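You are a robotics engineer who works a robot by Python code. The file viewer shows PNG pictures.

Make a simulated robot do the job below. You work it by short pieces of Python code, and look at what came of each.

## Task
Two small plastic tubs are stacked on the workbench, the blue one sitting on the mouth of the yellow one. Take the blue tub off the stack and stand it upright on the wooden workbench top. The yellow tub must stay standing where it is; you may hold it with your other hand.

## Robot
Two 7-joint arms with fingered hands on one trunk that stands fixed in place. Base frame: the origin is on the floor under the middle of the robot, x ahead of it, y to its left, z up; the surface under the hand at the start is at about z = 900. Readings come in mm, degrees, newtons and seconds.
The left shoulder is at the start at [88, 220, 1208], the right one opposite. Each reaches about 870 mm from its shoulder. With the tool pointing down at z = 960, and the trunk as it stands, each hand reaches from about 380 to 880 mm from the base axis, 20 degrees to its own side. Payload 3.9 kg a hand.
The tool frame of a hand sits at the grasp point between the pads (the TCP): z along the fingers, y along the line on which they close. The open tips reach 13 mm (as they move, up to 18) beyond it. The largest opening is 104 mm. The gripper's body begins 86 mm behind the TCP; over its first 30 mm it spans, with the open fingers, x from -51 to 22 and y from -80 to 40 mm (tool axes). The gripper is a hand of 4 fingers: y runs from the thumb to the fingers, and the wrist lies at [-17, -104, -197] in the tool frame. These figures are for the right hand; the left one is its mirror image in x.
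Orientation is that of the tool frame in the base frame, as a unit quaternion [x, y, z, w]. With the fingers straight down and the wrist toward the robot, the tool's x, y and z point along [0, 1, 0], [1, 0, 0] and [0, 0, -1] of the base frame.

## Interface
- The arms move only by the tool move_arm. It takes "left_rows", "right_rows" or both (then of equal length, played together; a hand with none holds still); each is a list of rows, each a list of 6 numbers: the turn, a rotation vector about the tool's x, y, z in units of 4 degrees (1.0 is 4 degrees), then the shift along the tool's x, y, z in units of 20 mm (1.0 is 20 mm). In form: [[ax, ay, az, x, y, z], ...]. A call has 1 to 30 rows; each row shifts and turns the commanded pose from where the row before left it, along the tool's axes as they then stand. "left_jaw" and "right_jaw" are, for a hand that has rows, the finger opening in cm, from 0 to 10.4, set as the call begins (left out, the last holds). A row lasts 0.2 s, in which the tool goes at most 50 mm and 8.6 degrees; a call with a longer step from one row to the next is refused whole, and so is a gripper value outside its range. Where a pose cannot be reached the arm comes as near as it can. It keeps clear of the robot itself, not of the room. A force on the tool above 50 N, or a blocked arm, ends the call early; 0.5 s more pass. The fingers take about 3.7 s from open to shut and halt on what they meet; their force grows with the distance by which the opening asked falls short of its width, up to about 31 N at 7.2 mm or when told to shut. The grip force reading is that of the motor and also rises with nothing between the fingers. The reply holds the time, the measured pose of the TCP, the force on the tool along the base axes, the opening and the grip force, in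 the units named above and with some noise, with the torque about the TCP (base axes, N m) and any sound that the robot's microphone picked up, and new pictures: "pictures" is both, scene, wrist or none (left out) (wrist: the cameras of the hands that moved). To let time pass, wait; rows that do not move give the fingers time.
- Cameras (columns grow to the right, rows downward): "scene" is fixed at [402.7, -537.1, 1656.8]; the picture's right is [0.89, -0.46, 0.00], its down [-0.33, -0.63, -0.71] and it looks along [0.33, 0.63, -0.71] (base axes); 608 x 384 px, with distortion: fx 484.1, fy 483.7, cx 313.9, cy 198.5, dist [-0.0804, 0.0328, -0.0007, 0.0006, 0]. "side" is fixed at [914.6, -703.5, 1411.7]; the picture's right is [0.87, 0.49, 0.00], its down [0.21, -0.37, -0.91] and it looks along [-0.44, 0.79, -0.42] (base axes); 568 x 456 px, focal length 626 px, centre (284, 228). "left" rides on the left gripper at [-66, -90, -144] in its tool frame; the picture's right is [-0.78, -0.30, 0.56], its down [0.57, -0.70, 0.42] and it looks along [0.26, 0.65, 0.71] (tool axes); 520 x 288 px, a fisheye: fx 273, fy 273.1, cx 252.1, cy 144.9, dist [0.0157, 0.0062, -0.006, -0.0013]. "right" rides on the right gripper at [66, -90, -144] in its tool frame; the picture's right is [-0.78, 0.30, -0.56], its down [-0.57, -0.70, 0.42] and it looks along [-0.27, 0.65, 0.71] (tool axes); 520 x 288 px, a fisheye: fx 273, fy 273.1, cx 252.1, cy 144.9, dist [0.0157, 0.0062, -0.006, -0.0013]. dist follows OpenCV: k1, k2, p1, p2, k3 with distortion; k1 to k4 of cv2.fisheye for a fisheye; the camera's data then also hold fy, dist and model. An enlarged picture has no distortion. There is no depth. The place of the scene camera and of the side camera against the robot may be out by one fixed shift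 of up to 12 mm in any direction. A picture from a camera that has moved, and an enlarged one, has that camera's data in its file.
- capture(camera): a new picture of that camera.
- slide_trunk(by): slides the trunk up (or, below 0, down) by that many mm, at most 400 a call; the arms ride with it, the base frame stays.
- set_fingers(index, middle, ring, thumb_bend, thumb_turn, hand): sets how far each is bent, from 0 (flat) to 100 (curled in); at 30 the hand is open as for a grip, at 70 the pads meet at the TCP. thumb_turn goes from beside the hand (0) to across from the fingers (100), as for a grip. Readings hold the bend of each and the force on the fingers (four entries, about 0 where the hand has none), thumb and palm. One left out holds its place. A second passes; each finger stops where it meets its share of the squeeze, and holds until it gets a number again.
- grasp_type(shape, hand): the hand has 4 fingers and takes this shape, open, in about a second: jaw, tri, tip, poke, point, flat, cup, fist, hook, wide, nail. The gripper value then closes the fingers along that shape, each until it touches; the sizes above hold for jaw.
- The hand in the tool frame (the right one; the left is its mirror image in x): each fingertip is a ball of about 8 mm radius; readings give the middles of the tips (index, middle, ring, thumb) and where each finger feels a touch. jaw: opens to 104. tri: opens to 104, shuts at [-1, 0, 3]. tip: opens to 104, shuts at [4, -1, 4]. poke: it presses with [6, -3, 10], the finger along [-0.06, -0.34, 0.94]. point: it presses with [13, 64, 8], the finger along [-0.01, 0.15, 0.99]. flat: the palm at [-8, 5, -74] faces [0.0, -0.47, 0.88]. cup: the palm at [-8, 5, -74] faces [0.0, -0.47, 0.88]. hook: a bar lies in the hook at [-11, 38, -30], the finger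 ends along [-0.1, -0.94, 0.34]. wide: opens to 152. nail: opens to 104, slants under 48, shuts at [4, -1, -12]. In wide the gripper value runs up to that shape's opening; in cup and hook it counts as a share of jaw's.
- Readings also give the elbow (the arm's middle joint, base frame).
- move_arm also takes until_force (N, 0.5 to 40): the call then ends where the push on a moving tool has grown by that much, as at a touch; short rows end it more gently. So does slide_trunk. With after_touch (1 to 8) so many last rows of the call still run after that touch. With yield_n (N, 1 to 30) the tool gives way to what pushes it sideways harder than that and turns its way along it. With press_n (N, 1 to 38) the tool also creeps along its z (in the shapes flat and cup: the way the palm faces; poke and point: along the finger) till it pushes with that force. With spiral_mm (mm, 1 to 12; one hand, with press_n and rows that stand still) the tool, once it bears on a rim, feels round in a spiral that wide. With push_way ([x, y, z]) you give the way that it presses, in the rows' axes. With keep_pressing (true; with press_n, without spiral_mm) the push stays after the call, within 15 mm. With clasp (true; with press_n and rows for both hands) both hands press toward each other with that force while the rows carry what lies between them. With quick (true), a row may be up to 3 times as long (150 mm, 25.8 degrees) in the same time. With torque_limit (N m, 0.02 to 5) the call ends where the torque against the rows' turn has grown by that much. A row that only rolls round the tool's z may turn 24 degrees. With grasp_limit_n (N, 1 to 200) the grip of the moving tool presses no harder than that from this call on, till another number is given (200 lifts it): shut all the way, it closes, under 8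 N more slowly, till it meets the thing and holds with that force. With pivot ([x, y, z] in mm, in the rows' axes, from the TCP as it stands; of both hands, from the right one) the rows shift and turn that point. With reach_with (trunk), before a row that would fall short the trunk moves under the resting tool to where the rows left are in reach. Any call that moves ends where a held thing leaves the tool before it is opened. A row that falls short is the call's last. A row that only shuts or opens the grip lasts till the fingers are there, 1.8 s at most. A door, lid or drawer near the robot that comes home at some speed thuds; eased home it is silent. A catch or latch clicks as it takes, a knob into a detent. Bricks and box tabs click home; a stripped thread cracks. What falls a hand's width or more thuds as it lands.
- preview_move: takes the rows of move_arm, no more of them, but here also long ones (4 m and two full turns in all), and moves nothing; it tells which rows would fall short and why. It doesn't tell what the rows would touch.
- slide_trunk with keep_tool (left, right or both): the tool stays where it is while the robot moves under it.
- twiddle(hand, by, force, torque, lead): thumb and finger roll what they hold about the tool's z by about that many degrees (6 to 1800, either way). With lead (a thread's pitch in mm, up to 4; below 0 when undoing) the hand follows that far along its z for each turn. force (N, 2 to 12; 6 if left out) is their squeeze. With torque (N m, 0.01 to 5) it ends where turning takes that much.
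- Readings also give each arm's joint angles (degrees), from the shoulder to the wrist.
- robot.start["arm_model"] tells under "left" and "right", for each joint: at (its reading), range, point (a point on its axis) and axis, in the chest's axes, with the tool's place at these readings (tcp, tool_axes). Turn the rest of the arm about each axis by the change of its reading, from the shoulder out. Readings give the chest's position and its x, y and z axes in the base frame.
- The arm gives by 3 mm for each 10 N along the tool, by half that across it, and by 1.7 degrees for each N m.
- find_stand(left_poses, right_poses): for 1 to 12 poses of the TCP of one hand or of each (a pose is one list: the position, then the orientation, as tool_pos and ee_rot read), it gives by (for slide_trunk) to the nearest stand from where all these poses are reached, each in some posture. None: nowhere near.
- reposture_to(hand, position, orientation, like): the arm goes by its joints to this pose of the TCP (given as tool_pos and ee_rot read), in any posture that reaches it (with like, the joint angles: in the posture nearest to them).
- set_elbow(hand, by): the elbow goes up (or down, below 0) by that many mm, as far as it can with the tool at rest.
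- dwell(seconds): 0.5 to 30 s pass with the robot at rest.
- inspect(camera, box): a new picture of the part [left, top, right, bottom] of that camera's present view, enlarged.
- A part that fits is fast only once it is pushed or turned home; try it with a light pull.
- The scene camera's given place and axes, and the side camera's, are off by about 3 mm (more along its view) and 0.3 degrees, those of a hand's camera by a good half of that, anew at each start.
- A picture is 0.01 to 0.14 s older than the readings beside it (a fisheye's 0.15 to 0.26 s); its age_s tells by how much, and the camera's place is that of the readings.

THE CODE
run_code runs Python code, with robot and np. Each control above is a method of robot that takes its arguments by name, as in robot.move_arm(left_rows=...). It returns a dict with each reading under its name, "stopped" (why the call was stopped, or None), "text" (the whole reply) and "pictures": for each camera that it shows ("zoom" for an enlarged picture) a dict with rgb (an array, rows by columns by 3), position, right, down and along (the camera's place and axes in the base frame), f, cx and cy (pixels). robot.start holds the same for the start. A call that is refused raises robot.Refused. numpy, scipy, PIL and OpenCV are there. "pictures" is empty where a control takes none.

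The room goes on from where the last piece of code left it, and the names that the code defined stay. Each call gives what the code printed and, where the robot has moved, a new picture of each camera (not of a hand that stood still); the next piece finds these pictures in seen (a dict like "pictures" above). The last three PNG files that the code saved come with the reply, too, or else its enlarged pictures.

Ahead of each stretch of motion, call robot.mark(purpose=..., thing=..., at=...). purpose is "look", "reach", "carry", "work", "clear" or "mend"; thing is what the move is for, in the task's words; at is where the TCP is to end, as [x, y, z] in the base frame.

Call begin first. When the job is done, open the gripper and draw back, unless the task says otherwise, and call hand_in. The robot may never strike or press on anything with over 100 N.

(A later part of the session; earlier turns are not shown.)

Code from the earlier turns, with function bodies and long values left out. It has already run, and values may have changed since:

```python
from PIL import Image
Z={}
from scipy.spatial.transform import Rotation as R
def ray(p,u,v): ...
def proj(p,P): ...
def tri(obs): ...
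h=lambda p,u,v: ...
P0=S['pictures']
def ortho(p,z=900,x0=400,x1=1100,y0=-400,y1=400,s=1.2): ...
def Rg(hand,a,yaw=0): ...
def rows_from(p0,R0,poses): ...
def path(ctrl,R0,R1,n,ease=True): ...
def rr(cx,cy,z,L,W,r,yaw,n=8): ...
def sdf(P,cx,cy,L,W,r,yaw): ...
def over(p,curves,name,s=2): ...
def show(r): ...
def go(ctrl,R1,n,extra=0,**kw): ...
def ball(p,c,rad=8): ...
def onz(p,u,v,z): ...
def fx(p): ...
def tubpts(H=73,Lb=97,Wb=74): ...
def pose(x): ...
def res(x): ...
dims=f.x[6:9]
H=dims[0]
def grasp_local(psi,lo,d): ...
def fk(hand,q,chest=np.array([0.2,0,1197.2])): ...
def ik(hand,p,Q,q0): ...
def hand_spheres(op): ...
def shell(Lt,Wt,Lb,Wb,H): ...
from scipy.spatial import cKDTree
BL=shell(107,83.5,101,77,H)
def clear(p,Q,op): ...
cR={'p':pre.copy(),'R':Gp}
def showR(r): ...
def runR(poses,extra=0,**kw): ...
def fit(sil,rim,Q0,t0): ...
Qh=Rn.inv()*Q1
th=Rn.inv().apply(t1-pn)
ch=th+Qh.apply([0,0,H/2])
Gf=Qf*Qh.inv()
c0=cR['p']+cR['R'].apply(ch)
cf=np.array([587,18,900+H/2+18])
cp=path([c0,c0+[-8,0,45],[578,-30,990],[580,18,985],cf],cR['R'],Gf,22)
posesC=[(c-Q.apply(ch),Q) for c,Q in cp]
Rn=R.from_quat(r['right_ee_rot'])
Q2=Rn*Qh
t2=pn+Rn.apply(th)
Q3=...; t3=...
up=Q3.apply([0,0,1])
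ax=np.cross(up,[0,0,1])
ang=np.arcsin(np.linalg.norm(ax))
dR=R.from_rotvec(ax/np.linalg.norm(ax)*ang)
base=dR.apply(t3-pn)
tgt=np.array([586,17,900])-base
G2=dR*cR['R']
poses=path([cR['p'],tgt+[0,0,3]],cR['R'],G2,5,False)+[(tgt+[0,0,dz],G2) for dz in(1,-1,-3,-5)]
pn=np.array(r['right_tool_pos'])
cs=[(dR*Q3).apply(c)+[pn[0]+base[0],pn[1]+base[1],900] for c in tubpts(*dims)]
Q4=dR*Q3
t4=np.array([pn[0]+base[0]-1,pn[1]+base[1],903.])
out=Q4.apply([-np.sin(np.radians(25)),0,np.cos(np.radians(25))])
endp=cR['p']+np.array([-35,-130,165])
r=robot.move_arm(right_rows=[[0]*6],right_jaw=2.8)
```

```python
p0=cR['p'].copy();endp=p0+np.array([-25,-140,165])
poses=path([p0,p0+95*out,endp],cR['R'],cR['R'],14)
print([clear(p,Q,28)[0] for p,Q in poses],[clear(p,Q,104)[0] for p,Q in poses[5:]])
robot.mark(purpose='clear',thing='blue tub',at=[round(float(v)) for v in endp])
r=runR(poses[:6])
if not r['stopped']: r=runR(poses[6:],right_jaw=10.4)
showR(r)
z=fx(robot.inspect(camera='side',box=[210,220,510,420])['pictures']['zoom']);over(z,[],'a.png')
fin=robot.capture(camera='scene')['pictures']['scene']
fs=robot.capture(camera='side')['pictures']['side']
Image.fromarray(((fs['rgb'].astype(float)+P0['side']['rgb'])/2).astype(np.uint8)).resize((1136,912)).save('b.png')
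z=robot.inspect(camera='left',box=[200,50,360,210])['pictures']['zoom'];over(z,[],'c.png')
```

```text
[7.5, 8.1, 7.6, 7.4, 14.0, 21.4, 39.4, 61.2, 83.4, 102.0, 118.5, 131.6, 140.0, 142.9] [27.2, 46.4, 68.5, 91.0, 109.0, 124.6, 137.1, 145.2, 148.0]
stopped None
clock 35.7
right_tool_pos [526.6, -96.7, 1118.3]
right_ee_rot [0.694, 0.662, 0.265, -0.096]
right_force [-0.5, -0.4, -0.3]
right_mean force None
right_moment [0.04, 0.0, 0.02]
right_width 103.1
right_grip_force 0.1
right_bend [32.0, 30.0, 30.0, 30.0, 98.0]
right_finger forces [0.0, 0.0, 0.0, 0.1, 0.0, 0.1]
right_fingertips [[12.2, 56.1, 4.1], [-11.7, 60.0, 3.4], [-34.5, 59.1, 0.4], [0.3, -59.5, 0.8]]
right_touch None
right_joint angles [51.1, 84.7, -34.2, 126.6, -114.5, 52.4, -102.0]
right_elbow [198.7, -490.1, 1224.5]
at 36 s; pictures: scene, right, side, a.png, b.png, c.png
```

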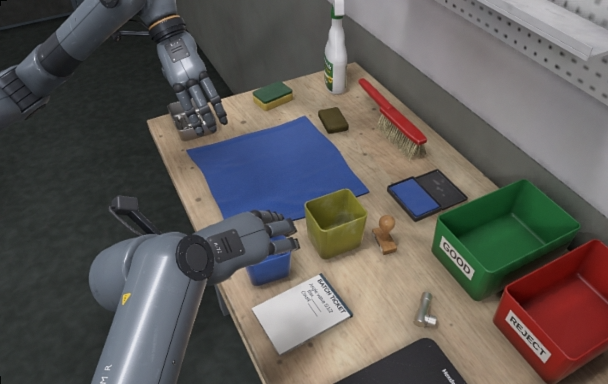

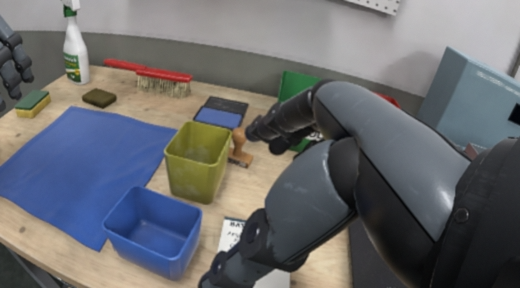

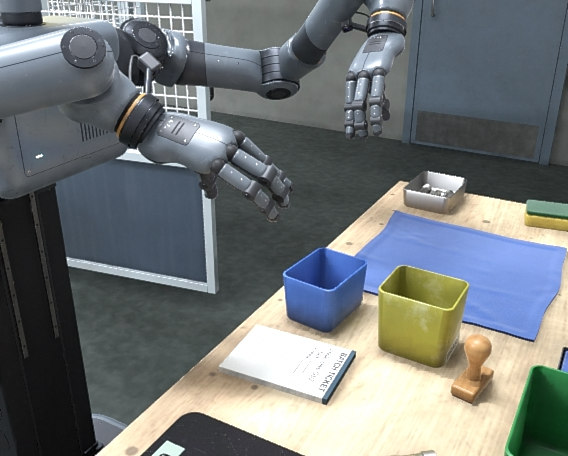

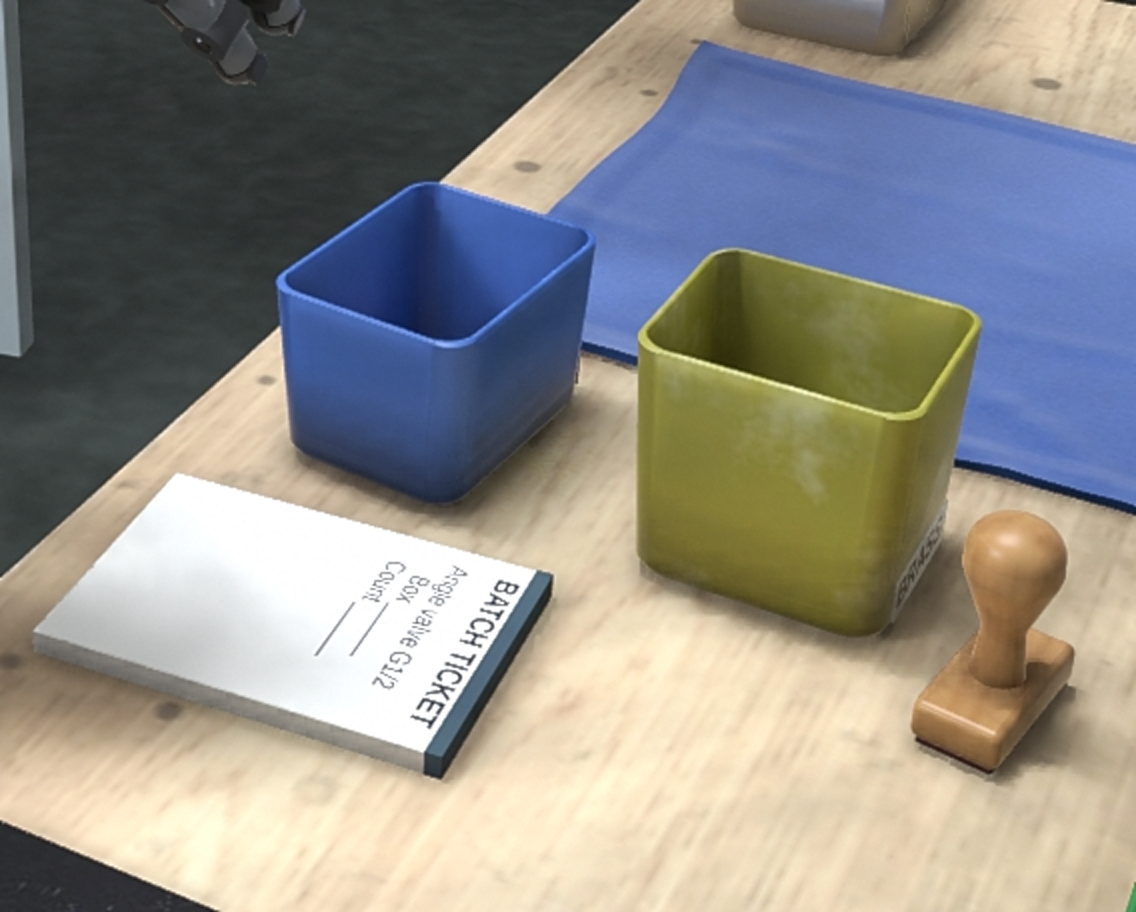

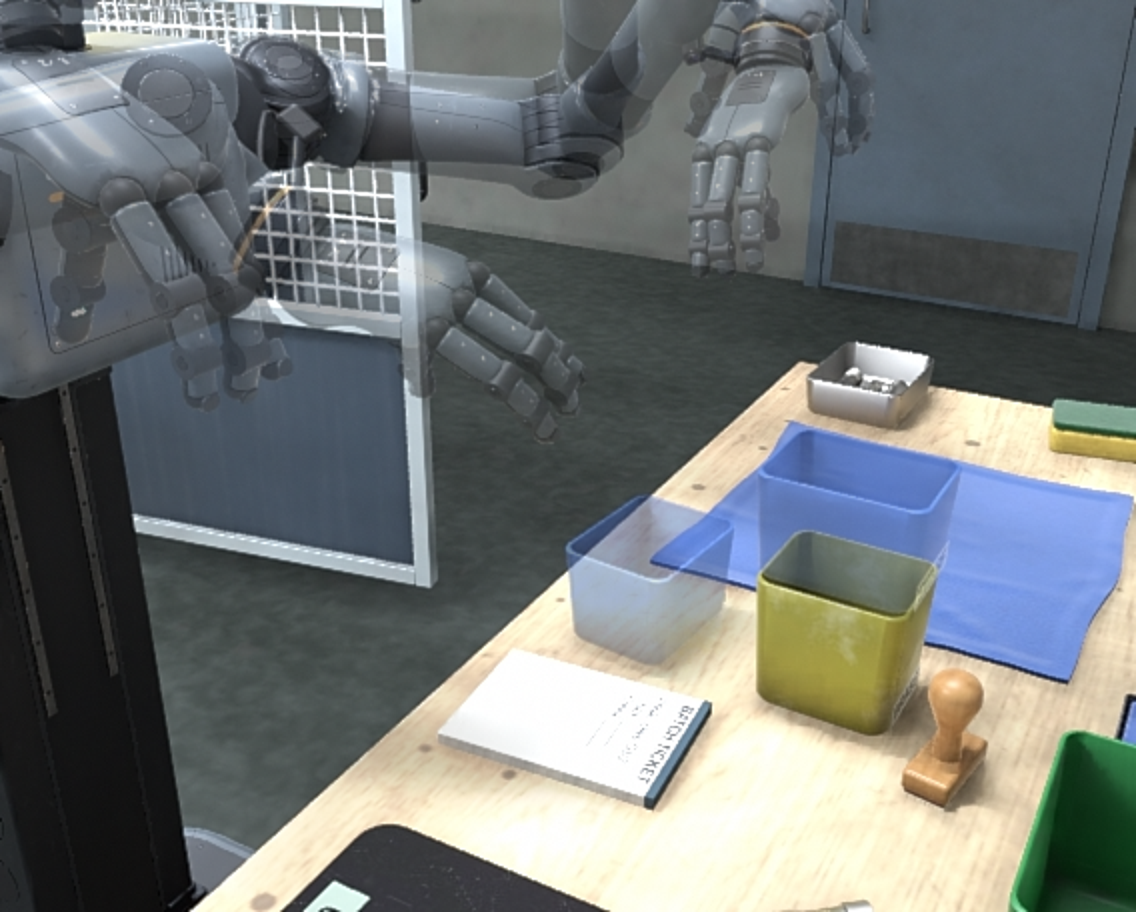

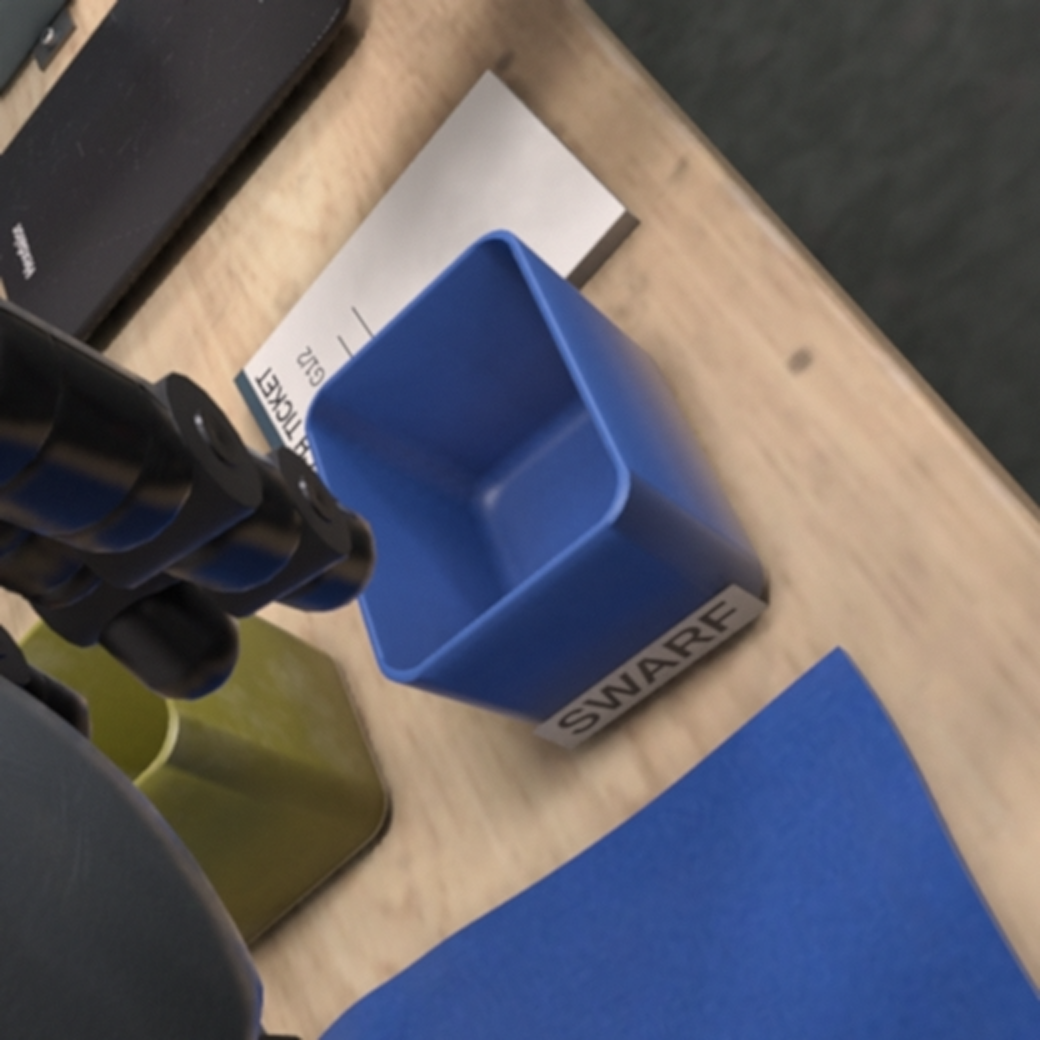

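Request:
hand_in()

```text
Handed in.
```

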